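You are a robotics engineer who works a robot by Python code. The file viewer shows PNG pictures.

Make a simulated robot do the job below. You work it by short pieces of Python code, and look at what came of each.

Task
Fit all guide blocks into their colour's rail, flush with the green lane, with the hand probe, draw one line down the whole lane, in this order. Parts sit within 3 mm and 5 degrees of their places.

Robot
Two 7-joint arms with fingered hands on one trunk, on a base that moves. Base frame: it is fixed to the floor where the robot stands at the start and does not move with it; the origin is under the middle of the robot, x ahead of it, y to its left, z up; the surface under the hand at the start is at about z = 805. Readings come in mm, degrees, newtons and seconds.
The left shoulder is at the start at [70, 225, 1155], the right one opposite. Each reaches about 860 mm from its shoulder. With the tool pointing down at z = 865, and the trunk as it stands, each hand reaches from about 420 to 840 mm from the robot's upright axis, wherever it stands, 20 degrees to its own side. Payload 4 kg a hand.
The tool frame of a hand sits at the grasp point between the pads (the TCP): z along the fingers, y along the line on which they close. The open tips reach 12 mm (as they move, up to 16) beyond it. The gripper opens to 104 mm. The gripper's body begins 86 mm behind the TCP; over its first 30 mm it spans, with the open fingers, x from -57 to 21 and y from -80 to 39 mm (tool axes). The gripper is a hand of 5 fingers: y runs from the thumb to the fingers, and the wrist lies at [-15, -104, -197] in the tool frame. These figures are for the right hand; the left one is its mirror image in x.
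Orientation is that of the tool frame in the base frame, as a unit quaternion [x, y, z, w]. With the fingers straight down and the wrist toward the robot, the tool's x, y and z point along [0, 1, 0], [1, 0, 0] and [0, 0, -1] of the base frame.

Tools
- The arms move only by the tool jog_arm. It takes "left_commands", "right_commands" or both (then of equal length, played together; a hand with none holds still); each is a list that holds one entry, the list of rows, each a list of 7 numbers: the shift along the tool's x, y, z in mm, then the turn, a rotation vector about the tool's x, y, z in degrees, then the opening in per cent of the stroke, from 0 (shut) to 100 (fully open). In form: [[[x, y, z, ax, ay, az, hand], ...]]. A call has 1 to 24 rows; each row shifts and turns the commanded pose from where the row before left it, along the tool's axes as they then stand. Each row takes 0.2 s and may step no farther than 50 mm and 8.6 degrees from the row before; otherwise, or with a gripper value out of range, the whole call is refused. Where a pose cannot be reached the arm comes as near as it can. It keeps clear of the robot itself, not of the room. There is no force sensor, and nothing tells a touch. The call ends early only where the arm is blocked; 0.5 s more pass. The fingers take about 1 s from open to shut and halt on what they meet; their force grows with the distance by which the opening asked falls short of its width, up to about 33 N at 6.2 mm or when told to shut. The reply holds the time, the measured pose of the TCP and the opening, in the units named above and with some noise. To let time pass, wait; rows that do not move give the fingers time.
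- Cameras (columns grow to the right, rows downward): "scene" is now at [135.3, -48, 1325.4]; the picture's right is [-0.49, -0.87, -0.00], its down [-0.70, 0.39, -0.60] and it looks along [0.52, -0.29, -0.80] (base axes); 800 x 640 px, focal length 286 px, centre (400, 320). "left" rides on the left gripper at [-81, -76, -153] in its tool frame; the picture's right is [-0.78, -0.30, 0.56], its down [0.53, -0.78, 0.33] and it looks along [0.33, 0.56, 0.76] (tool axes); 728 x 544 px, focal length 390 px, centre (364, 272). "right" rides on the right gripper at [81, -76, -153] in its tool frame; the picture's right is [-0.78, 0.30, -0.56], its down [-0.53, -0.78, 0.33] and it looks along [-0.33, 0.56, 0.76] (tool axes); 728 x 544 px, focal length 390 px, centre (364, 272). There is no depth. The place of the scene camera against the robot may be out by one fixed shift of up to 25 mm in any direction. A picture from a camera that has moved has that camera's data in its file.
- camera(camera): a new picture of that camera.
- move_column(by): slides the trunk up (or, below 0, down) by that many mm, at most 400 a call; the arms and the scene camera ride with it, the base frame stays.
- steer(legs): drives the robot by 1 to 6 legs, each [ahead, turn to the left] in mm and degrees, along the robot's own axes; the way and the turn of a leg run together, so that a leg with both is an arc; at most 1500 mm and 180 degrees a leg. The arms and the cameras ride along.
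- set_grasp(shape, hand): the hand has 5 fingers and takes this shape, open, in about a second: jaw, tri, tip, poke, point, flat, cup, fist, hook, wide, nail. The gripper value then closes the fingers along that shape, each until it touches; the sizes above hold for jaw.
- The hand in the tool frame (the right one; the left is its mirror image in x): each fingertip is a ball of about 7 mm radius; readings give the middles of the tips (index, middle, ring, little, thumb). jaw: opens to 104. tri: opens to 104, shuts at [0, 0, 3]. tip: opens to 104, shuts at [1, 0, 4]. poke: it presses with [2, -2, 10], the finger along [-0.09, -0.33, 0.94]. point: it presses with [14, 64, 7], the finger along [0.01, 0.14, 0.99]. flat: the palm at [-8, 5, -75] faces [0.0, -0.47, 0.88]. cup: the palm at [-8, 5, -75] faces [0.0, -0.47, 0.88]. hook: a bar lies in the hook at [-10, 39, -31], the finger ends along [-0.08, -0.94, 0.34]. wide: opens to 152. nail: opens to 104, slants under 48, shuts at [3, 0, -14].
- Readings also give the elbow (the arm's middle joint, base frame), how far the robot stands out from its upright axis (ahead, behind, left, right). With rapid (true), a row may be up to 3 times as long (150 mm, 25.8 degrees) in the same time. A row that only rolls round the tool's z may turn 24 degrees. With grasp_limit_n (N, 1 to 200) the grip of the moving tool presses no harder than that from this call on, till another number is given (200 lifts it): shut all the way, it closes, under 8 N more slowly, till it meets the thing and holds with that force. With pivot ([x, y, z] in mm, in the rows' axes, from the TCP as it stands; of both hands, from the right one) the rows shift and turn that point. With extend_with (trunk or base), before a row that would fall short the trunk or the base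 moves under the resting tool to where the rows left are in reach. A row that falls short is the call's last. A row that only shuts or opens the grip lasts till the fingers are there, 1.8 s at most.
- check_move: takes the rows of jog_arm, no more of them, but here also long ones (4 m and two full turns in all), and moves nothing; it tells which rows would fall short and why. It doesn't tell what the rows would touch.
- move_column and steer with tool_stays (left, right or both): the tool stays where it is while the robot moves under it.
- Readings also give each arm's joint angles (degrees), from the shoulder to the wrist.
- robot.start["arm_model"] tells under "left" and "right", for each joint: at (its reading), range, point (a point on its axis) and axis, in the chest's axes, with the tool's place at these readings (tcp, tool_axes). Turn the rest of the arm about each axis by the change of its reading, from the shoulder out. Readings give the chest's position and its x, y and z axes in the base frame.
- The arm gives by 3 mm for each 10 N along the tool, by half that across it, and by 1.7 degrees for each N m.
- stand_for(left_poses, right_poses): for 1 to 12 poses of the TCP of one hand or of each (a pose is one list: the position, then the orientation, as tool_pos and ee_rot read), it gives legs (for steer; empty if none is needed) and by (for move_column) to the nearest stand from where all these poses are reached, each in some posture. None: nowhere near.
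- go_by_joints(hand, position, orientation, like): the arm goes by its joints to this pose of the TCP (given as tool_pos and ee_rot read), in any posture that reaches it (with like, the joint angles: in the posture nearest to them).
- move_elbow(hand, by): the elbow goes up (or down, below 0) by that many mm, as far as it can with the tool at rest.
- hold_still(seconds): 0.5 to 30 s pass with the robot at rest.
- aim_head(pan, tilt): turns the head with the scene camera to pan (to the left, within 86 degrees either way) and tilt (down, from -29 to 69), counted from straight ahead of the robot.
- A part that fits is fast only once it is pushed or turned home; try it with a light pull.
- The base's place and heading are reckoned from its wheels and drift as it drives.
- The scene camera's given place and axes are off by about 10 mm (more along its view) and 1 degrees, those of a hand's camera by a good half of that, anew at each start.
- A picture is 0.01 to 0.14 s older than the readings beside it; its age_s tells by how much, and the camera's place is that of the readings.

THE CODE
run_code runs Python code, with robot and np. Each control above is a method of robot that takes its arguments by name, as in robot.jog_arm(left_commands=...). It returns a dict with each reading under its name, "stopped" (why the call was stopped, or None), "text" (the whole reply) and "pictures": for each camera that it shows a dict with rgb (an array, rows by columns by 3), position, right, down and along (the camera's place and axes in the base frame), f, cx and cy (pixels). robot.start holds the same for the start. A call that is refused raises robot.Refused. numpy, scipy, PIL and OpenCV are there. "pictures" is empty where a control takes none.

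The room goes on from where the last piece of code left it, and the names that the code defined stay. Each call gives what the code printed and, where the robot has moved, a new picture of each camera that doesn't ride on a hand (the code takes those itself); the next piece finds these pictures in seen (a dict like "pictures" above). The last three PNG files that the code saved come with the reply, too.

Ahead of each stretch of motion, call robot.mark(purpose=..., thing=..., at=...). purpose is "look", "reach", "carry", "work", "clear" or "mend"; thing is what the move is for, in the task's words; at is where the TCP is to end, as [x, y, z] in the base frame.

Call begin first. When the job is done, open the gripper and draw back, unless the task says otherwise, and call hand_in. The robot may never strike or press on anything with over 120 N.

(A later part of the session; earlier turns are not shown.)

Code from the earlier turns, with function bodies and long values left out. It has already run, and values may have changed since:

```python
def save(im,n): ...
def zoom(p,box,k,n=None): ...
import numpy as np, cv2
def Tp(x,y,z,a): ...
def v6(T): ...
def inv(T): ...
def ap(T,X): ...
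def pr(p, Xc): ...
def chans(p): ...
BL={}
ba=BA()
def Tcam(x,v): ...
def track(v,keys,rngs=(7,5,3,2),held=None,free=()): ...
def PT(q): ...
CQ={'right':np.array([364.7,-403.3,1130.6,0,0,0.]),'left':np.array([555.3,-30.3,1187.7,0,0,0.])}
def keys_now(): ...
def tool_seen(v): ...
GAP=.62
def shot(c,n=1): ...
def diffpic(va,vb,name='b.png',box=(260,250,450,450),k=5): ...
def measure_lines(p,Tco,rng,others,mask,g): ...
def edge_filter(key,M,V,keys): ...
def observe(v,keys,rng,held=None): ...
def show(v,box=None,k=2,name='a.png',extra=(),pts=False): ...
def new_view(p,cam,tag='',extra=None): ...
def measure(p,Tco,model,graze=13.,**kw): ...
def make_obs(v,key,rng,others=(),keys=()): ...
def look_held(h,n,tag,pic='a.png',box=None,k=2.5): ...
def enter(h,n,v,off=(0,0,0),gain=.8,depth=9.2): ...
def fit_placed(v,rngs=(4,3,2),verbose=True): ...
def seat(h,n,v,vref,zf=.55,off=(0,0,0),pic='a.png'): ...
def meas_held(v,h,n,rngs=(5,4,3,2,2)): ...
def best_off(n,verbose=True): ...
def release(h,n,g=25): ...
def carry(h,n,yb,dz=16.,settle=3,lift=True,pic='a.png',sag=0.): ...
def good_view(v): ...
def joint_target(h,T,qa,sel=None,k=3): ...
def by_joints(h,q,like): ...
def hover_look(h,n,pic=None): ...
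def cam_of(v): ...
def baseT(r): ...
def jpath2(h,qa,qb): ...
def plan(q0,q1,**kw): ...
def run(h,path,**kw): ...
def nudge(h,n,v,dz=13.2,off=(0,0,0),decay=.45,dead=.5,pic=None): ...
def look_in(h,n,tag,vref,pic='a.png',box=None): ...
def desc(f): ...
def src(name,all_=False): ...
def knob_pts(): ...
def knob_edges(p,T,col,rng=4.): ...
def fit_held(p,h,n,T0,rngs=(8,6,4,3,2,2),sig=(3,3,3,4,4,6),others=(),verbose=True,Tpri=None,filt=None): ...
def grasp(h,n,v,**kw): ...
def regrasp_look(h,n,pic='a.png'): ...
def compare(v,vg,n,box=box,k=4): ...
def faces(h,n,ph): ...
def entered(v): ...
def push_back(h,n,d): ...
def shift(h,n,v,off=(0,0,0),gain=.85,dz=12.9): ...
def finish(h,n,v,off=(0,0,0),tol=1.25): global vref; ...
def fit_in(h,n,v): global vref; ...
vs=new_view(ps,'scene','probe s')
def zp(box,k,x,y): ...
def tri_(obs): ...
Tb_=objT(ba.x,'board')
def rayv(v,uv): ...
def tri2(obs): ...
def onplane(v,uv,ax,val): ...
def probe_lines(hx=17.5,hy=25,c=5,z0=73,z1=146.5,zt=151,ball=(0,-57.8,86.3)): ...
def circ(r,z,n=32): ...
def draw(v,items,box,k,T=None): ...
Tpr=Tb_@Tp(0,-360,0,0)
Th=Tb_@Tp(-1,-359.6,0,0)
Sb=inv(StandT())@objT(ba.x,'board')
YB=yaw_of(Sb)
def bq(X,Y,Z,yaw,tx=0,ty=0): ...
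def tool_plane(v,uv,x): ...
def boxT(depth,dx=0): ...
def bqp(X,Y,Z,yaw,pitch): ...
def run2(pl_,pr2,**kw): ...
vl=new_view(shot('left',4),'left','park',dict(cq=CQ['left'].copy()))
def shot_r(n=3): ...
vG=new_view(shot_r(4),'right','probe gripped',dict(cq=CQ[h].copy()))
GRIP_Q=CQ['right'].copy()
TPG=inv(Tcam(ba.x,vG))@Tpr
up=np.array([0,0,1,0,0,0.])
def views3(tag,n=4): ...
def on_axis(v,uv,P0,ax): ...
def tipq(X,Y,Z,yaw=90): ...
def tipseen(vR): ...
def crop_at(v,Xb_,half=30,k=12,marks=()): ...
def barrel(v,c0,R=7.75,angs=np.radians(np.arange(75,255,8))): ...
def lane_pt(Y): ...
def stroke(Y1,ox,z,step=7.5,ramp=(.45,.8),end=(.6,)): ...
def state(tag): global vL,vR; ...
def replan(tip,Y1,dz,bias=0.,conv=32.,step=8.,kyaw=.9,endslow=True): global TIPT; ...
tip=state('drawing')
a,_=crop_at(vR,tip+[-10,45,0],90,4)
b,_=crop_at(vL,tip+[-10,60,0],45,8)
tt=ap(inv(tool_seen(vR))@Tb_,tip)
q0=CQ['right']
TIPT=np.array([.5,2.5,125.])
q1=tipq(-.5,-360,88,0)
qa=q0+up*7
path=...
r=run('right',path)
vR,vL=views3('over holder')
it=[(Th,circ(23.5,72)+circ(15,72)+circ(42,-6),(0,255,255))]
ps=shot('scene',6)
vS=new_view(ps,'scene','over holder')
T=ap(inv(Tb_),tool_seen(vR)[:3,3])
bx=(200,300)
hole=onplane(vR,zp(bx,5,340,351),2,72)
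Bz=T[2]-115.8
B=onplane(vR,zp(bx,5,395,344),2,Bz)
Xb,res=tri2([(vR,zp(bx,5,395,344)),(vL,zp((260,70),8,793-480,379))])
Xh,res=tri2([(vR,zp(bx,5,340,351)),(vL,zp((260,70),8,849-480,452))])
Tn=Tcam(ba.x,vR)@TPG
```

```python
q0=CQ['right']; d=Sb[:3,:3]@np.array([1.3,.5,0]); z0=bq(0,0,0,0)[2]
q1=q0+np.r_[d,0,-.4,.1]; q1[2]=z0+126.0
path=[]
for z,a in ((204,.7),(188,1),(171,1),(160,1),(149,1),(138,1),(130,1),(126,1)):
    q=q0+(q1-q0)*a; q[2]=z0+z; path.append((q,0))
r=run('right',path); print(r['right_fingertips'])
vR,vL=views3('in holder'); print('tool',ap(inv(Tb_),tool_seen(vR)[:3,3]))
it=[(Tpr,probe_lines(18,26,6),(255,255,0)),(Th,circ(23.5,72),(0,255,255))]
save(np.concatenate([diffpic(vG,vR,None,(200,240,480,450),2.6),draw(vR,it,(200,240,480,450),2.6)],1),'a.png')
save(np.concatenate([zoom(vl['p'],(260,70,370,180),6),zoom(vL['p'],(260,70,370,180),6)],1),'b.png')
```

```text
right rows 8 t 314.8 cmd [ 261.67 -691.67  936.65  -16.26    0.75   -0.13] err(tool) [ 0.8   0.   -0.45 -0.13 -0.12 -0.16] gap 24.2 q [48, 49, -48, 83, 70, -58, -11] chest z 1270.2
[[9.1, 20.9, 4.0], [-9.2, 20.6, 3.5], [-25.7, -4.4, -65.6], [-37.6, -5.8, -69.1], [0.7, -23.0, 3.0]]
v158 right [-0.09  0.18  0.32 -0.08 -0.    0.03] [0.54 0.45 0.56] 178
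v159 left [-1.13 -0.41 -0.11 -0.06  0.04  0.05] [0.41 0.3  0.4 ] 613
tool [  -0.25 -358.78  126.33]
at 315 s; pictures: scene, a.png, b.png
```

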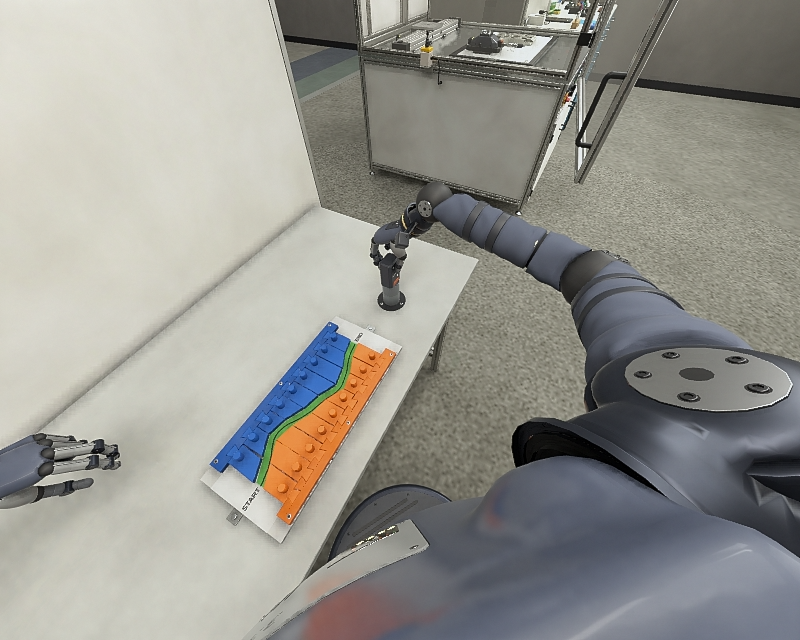

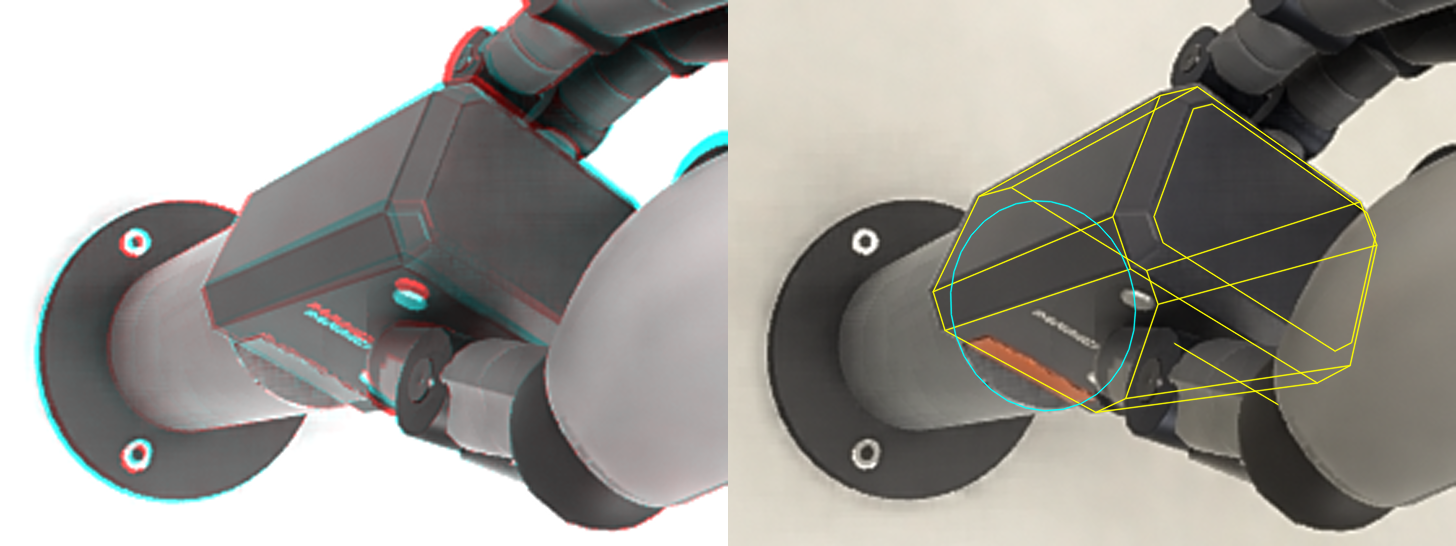

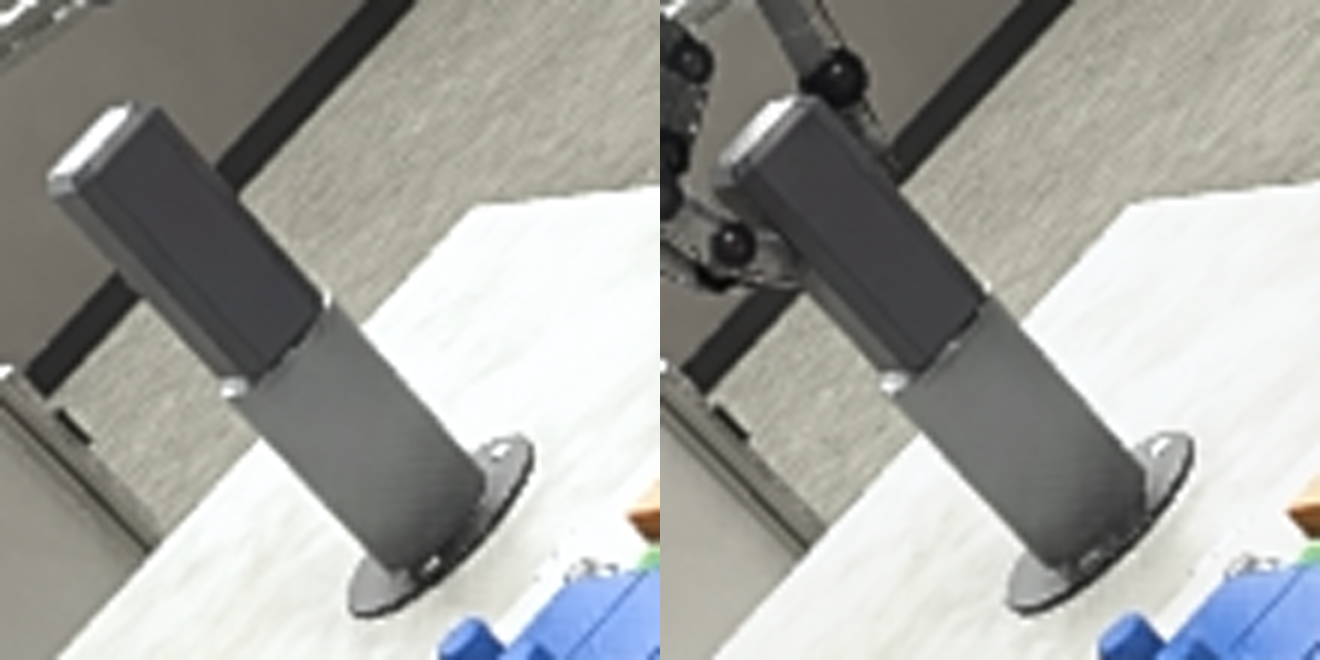

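```python
q0=CQ['right']; q1=bq(-150,-270,205,15)
robot.mark(purpose='clear',thing='hand probe',at=[float(x) for x in q1[:3]])
path=[(q0.copy(),56)]+plan(q0,q1,via=[q0[:3]+[0,0,82]],g0=56,g1=56,hold0=55,r=20,vend=12,v0=16,vmax=40)
print(np.array([np.r_[ap(inv(Sb),q[:3]),q[3]-YB] for q,g in path]).round(0).T)
r=run('right',path,grasp_limit_n=200)
vR,vL=views3('final',6)
ps=shot('scene',8); vS=new_view(ps,'scene','final'); ba.add(vS['key'],ba.x[vs['key']].copy(),np.array([3,3,3,.2,.2,.2])); track(vS,keys_now(),(4,3,2,2))
save(zoom(vR['p'],(0,0,480,330),2.6),'a.png'); save(zoom(vL['p'],(260,70,728,330),2.8),'b.png'); save(zoom(ps,(195,245,425,550),4),'c.png')
```

```text
[[   1.    1.   -0.  -30.  -63.  -97. -130. -150.]
 [-359. -359. -359. -341. -321. -302. -282. -270.]
 [ 126.  157.  195.  207.  207.  206.  205.  205.]
 [  -0.   -0.    1.    4.    7.   10.   13.   15.]]
right rows 8 t 317.9 cmd [ 141.96 -563.52 1015.65   -1.26    0.      0.  ] err(tool) [-1.55  1.27  0.15  0.24 -0.25 -0.29] gap 58.2 q [35, 81, -41, 120, 89, -53, -16] chest z 1270.0
v160 right [ 0.03  0.21  1.19  0.06  0.07 -0.03] [0.47 0.46 0.39] 684
v161 left [-1.13 -0.42 -0.18 -0.06  0.06  0.04] [0.41 0.3  0.39] 615
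at 318 s; pictures: scene, a.png, b.png, c.png
```

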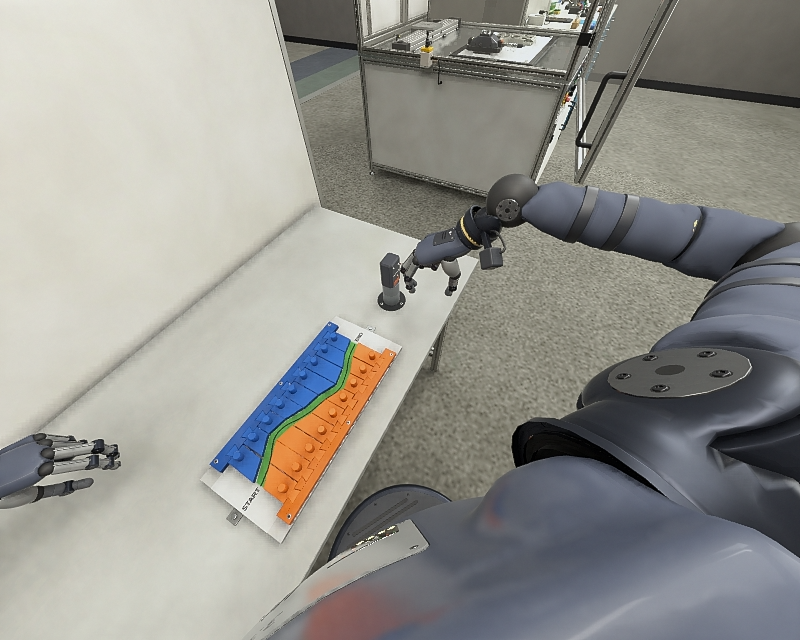

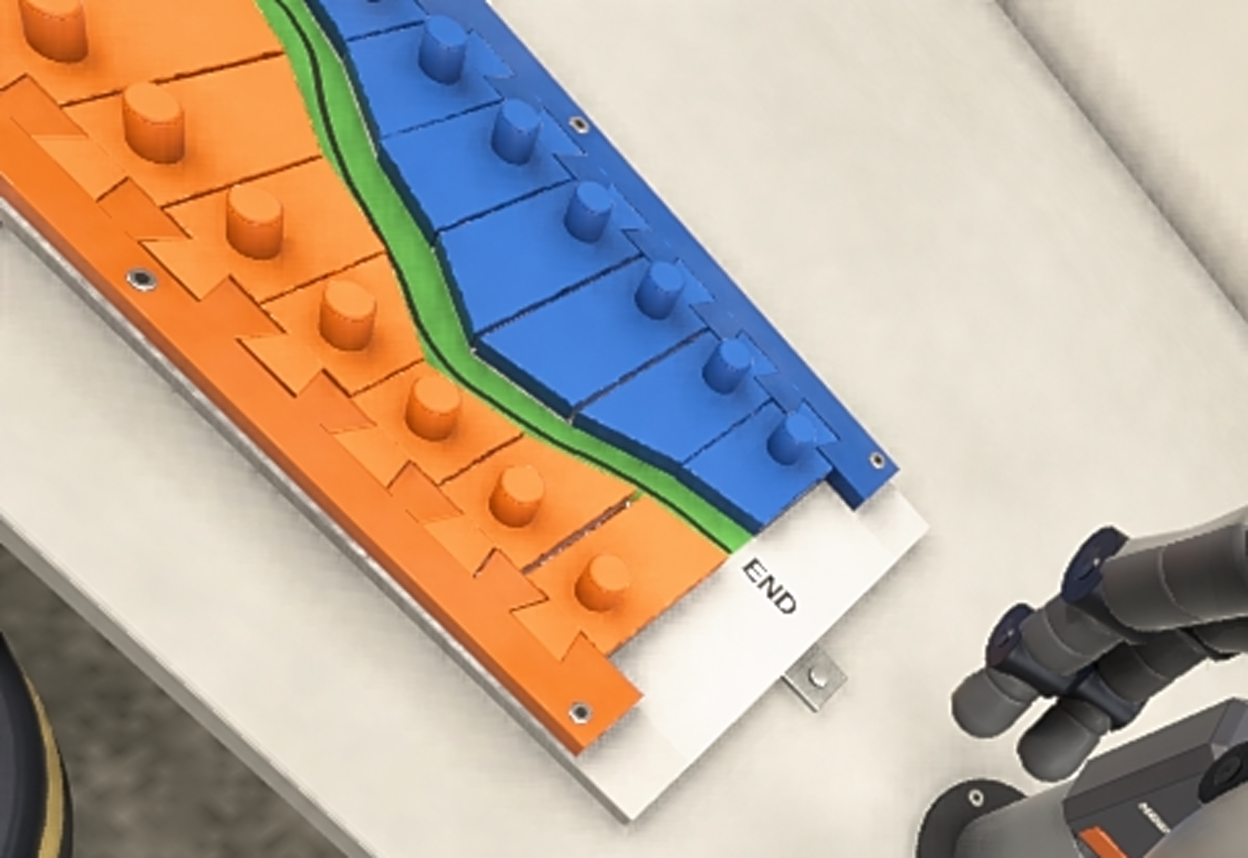

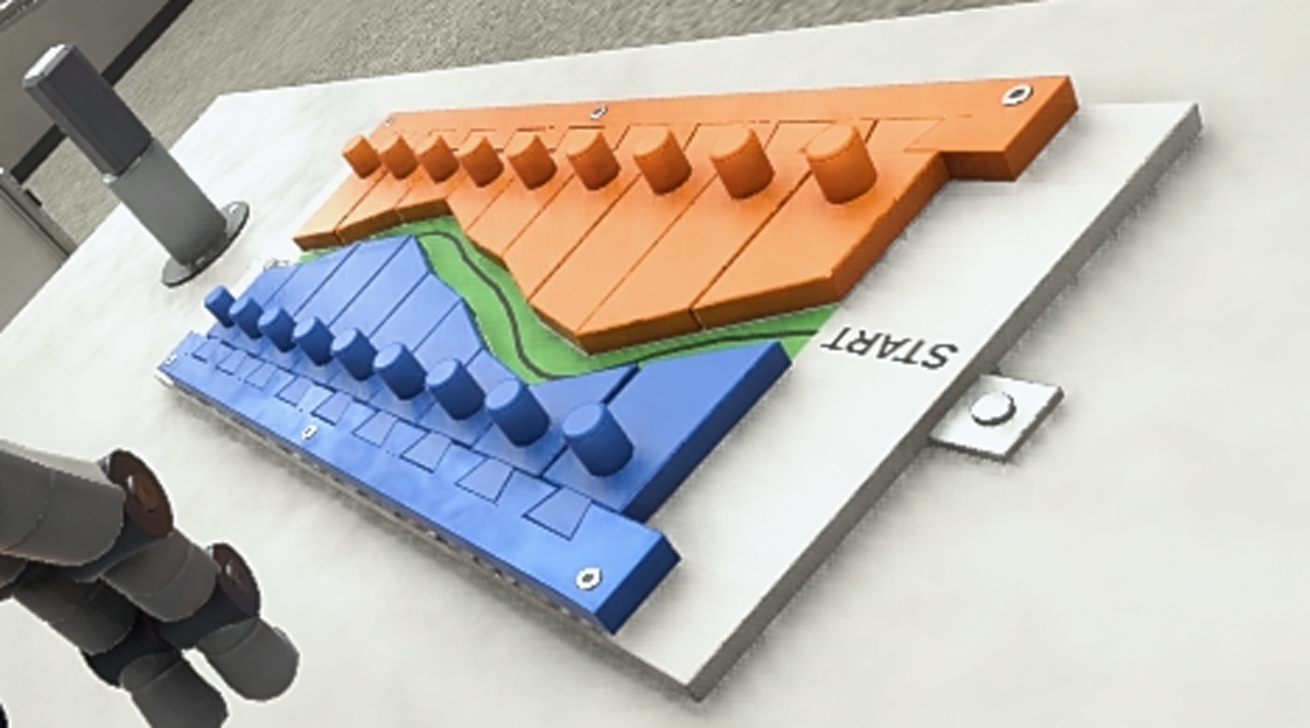

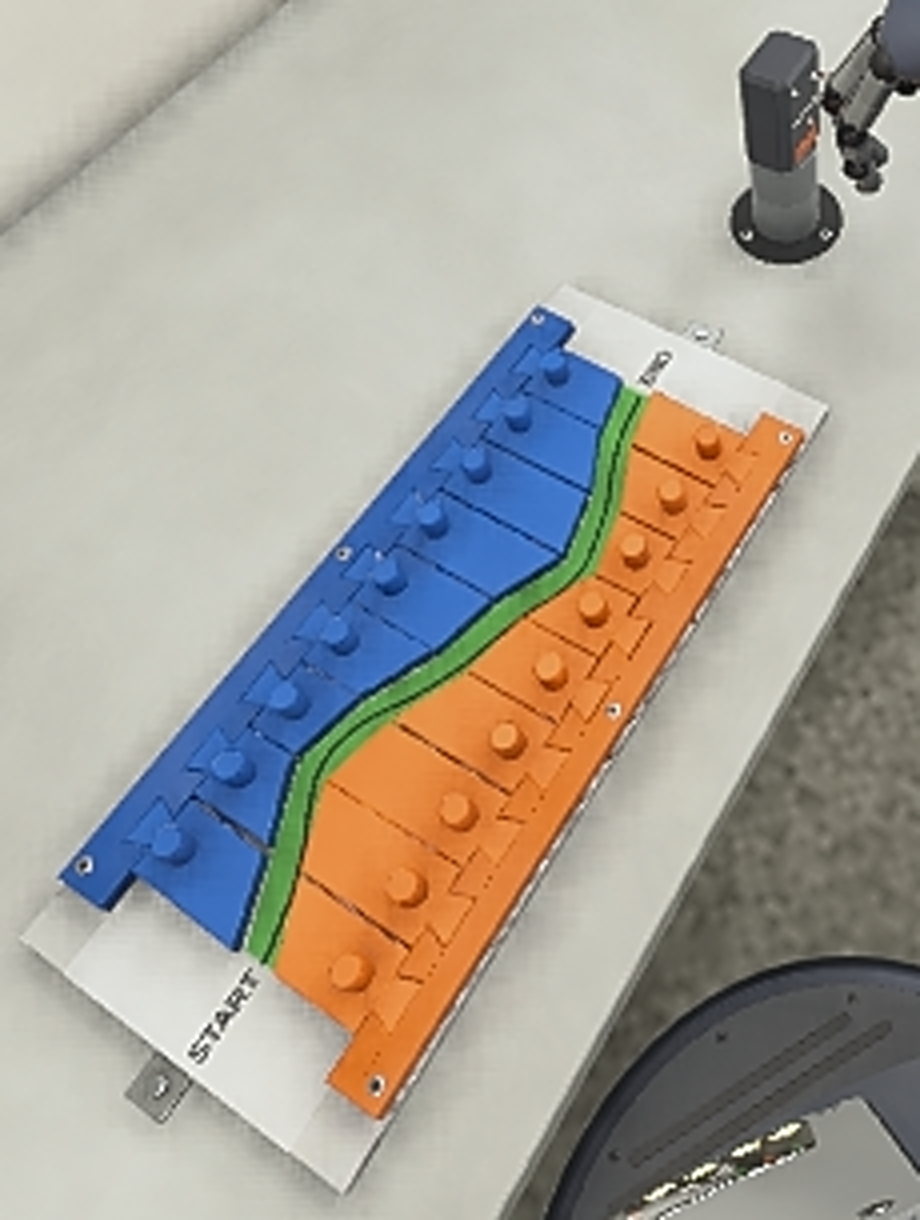

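```python
ks=[k for k in keys_now() if k.endswith('p')]
for k in ks: ba.add(k,ba.x[k].copy(),np.array([1.2,1.,1.5]))
fv=[vR,vL,vS]
for rng in (3,2,2):
    obs=[o for x in fv for o in observe(x,keys_now(),rng) if o['n'] in ks]; ba.solve(free=ks,obs=obs,iters=3)
for k in sorted(ks,key=lambda k:(k[0],BL[k[:2]]['i'])): print(k,BL[k[:2]]['i'],ba.x[k]+[GAP,0,0],ba.sd.get(k))
# trace the ink in the scene picture
im=chans(vS['p'])['g']; out=[]
for Y in np.arange(178,-179,-2.):
    xs=lane_pt(Y)+np.arange(-7.5,7.6,.25); u=pr(vS['p'],ap(inv(Tcam(ba.x,vS))@Tb_,np.c_[xs,np.full(len(xs),Y),0*xs]))
    P_=cv2.remap(chans(vS['p'])['l'],u[None,:,0].astype(np.float32),u[None,:,1].astype(np.float32),cv2.INTER_LINEAR)[0]; k=P_.argmin(); out.append((Y,xs[k]-lane_pt(Y),P_.max()-P_[k]))
out=np.array(out); print('offset range',out[:,1].min(),out[:,1].max(),'least contrast',out[:,2].min(),'median',np.median(out[:,2])); print(out[::8].round(1).T)
```

```text
B4p 0 [ 0.01  0.48 -1.75] [0.25 0.35 0.51]
B7p 1 [ 0.35 -0.47  0.62] [0.3  0.47 1.06]
B9p 2 [-0.4  -0.01  0.9 ] [0.29 0.59 1.24]
B5p 3 [ 0.14 -0.05  0.72] [0.27 0.42 0.84]
B8p 4 [-0.57  0.32 -0.19] [0.25 0.42 0.93]
B6p 5 [-0.22  0.31  0.27] [0.32 0.47 0.66]
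B3p 6 [ 0.04 -0.05 -0.17] [0.3  0.43 0.91]
B2p 7 [-0.37 -0.22  0.93] [0.32 0.47 0.75]
B1p 8 [-1.04  0.02  0.6 ] [0.26 0.46 0.95]
O3p 0 [ 0.44 -0.43  0.18] [0.26 0.35 0.66]
O4p 1 [-0.15  0.44  0.48] [0.39 0.48 0.78]
O9p 2 [ 0.25 -0.11  0.65] [0.37 0.54 1.05]
O1p 3 [ 0.33 -0.29 -0.28] [0.25 0.36 0.66]
O7p 4 [-0.95  0.06  0.34] [0.22 0.36 0.94]
O2p 5 [-1.19 -0.1   0.66] [0.23 0.38 0.86]
O6p 6 [-0.23 -0.33  1.01] [0.26 0.46 1.07]
O8p 7 [ 0.37 -0.57  0.88] [0.26 0.43 0.87]
O5p 8 [-0.05  0.39 -0.64] [0.24 0.42 0.83]
offset range -5.5 4.5 least contrast 14.362991333007812 median 54.07190704345703
[[ 178.   162.   146.   130.   114.    98.    82.    66.    50.    34.    18.     2.   -14.   -30.   -46.   -62.   -78.   -94.  -110.  -126.  -142.  -158.  -174. ]
 [  -0.5   -3.8   -4.8   -5.2   -1.5   -0.8    3.8    2.5   -1.    -3.    -2.2   -3.5   -3.8   -3.    -3.2    0.8   -0.5    0.5   -0.8   -0.8   -0.5   -0.2   -2.2]
 [  66.1   77.5   49.    42.8   84.6   59.5   61.3   55.5   66.1   67.2   59.5   60.9   39.5   52.8   46.5   39.1   53.8   54.1   50.3   46.8   46.5   41.9   59.5]]
at 318 s; pictures: none, as the robot has not moved
```

Request:
hand_in()

```text
Handed in.
```

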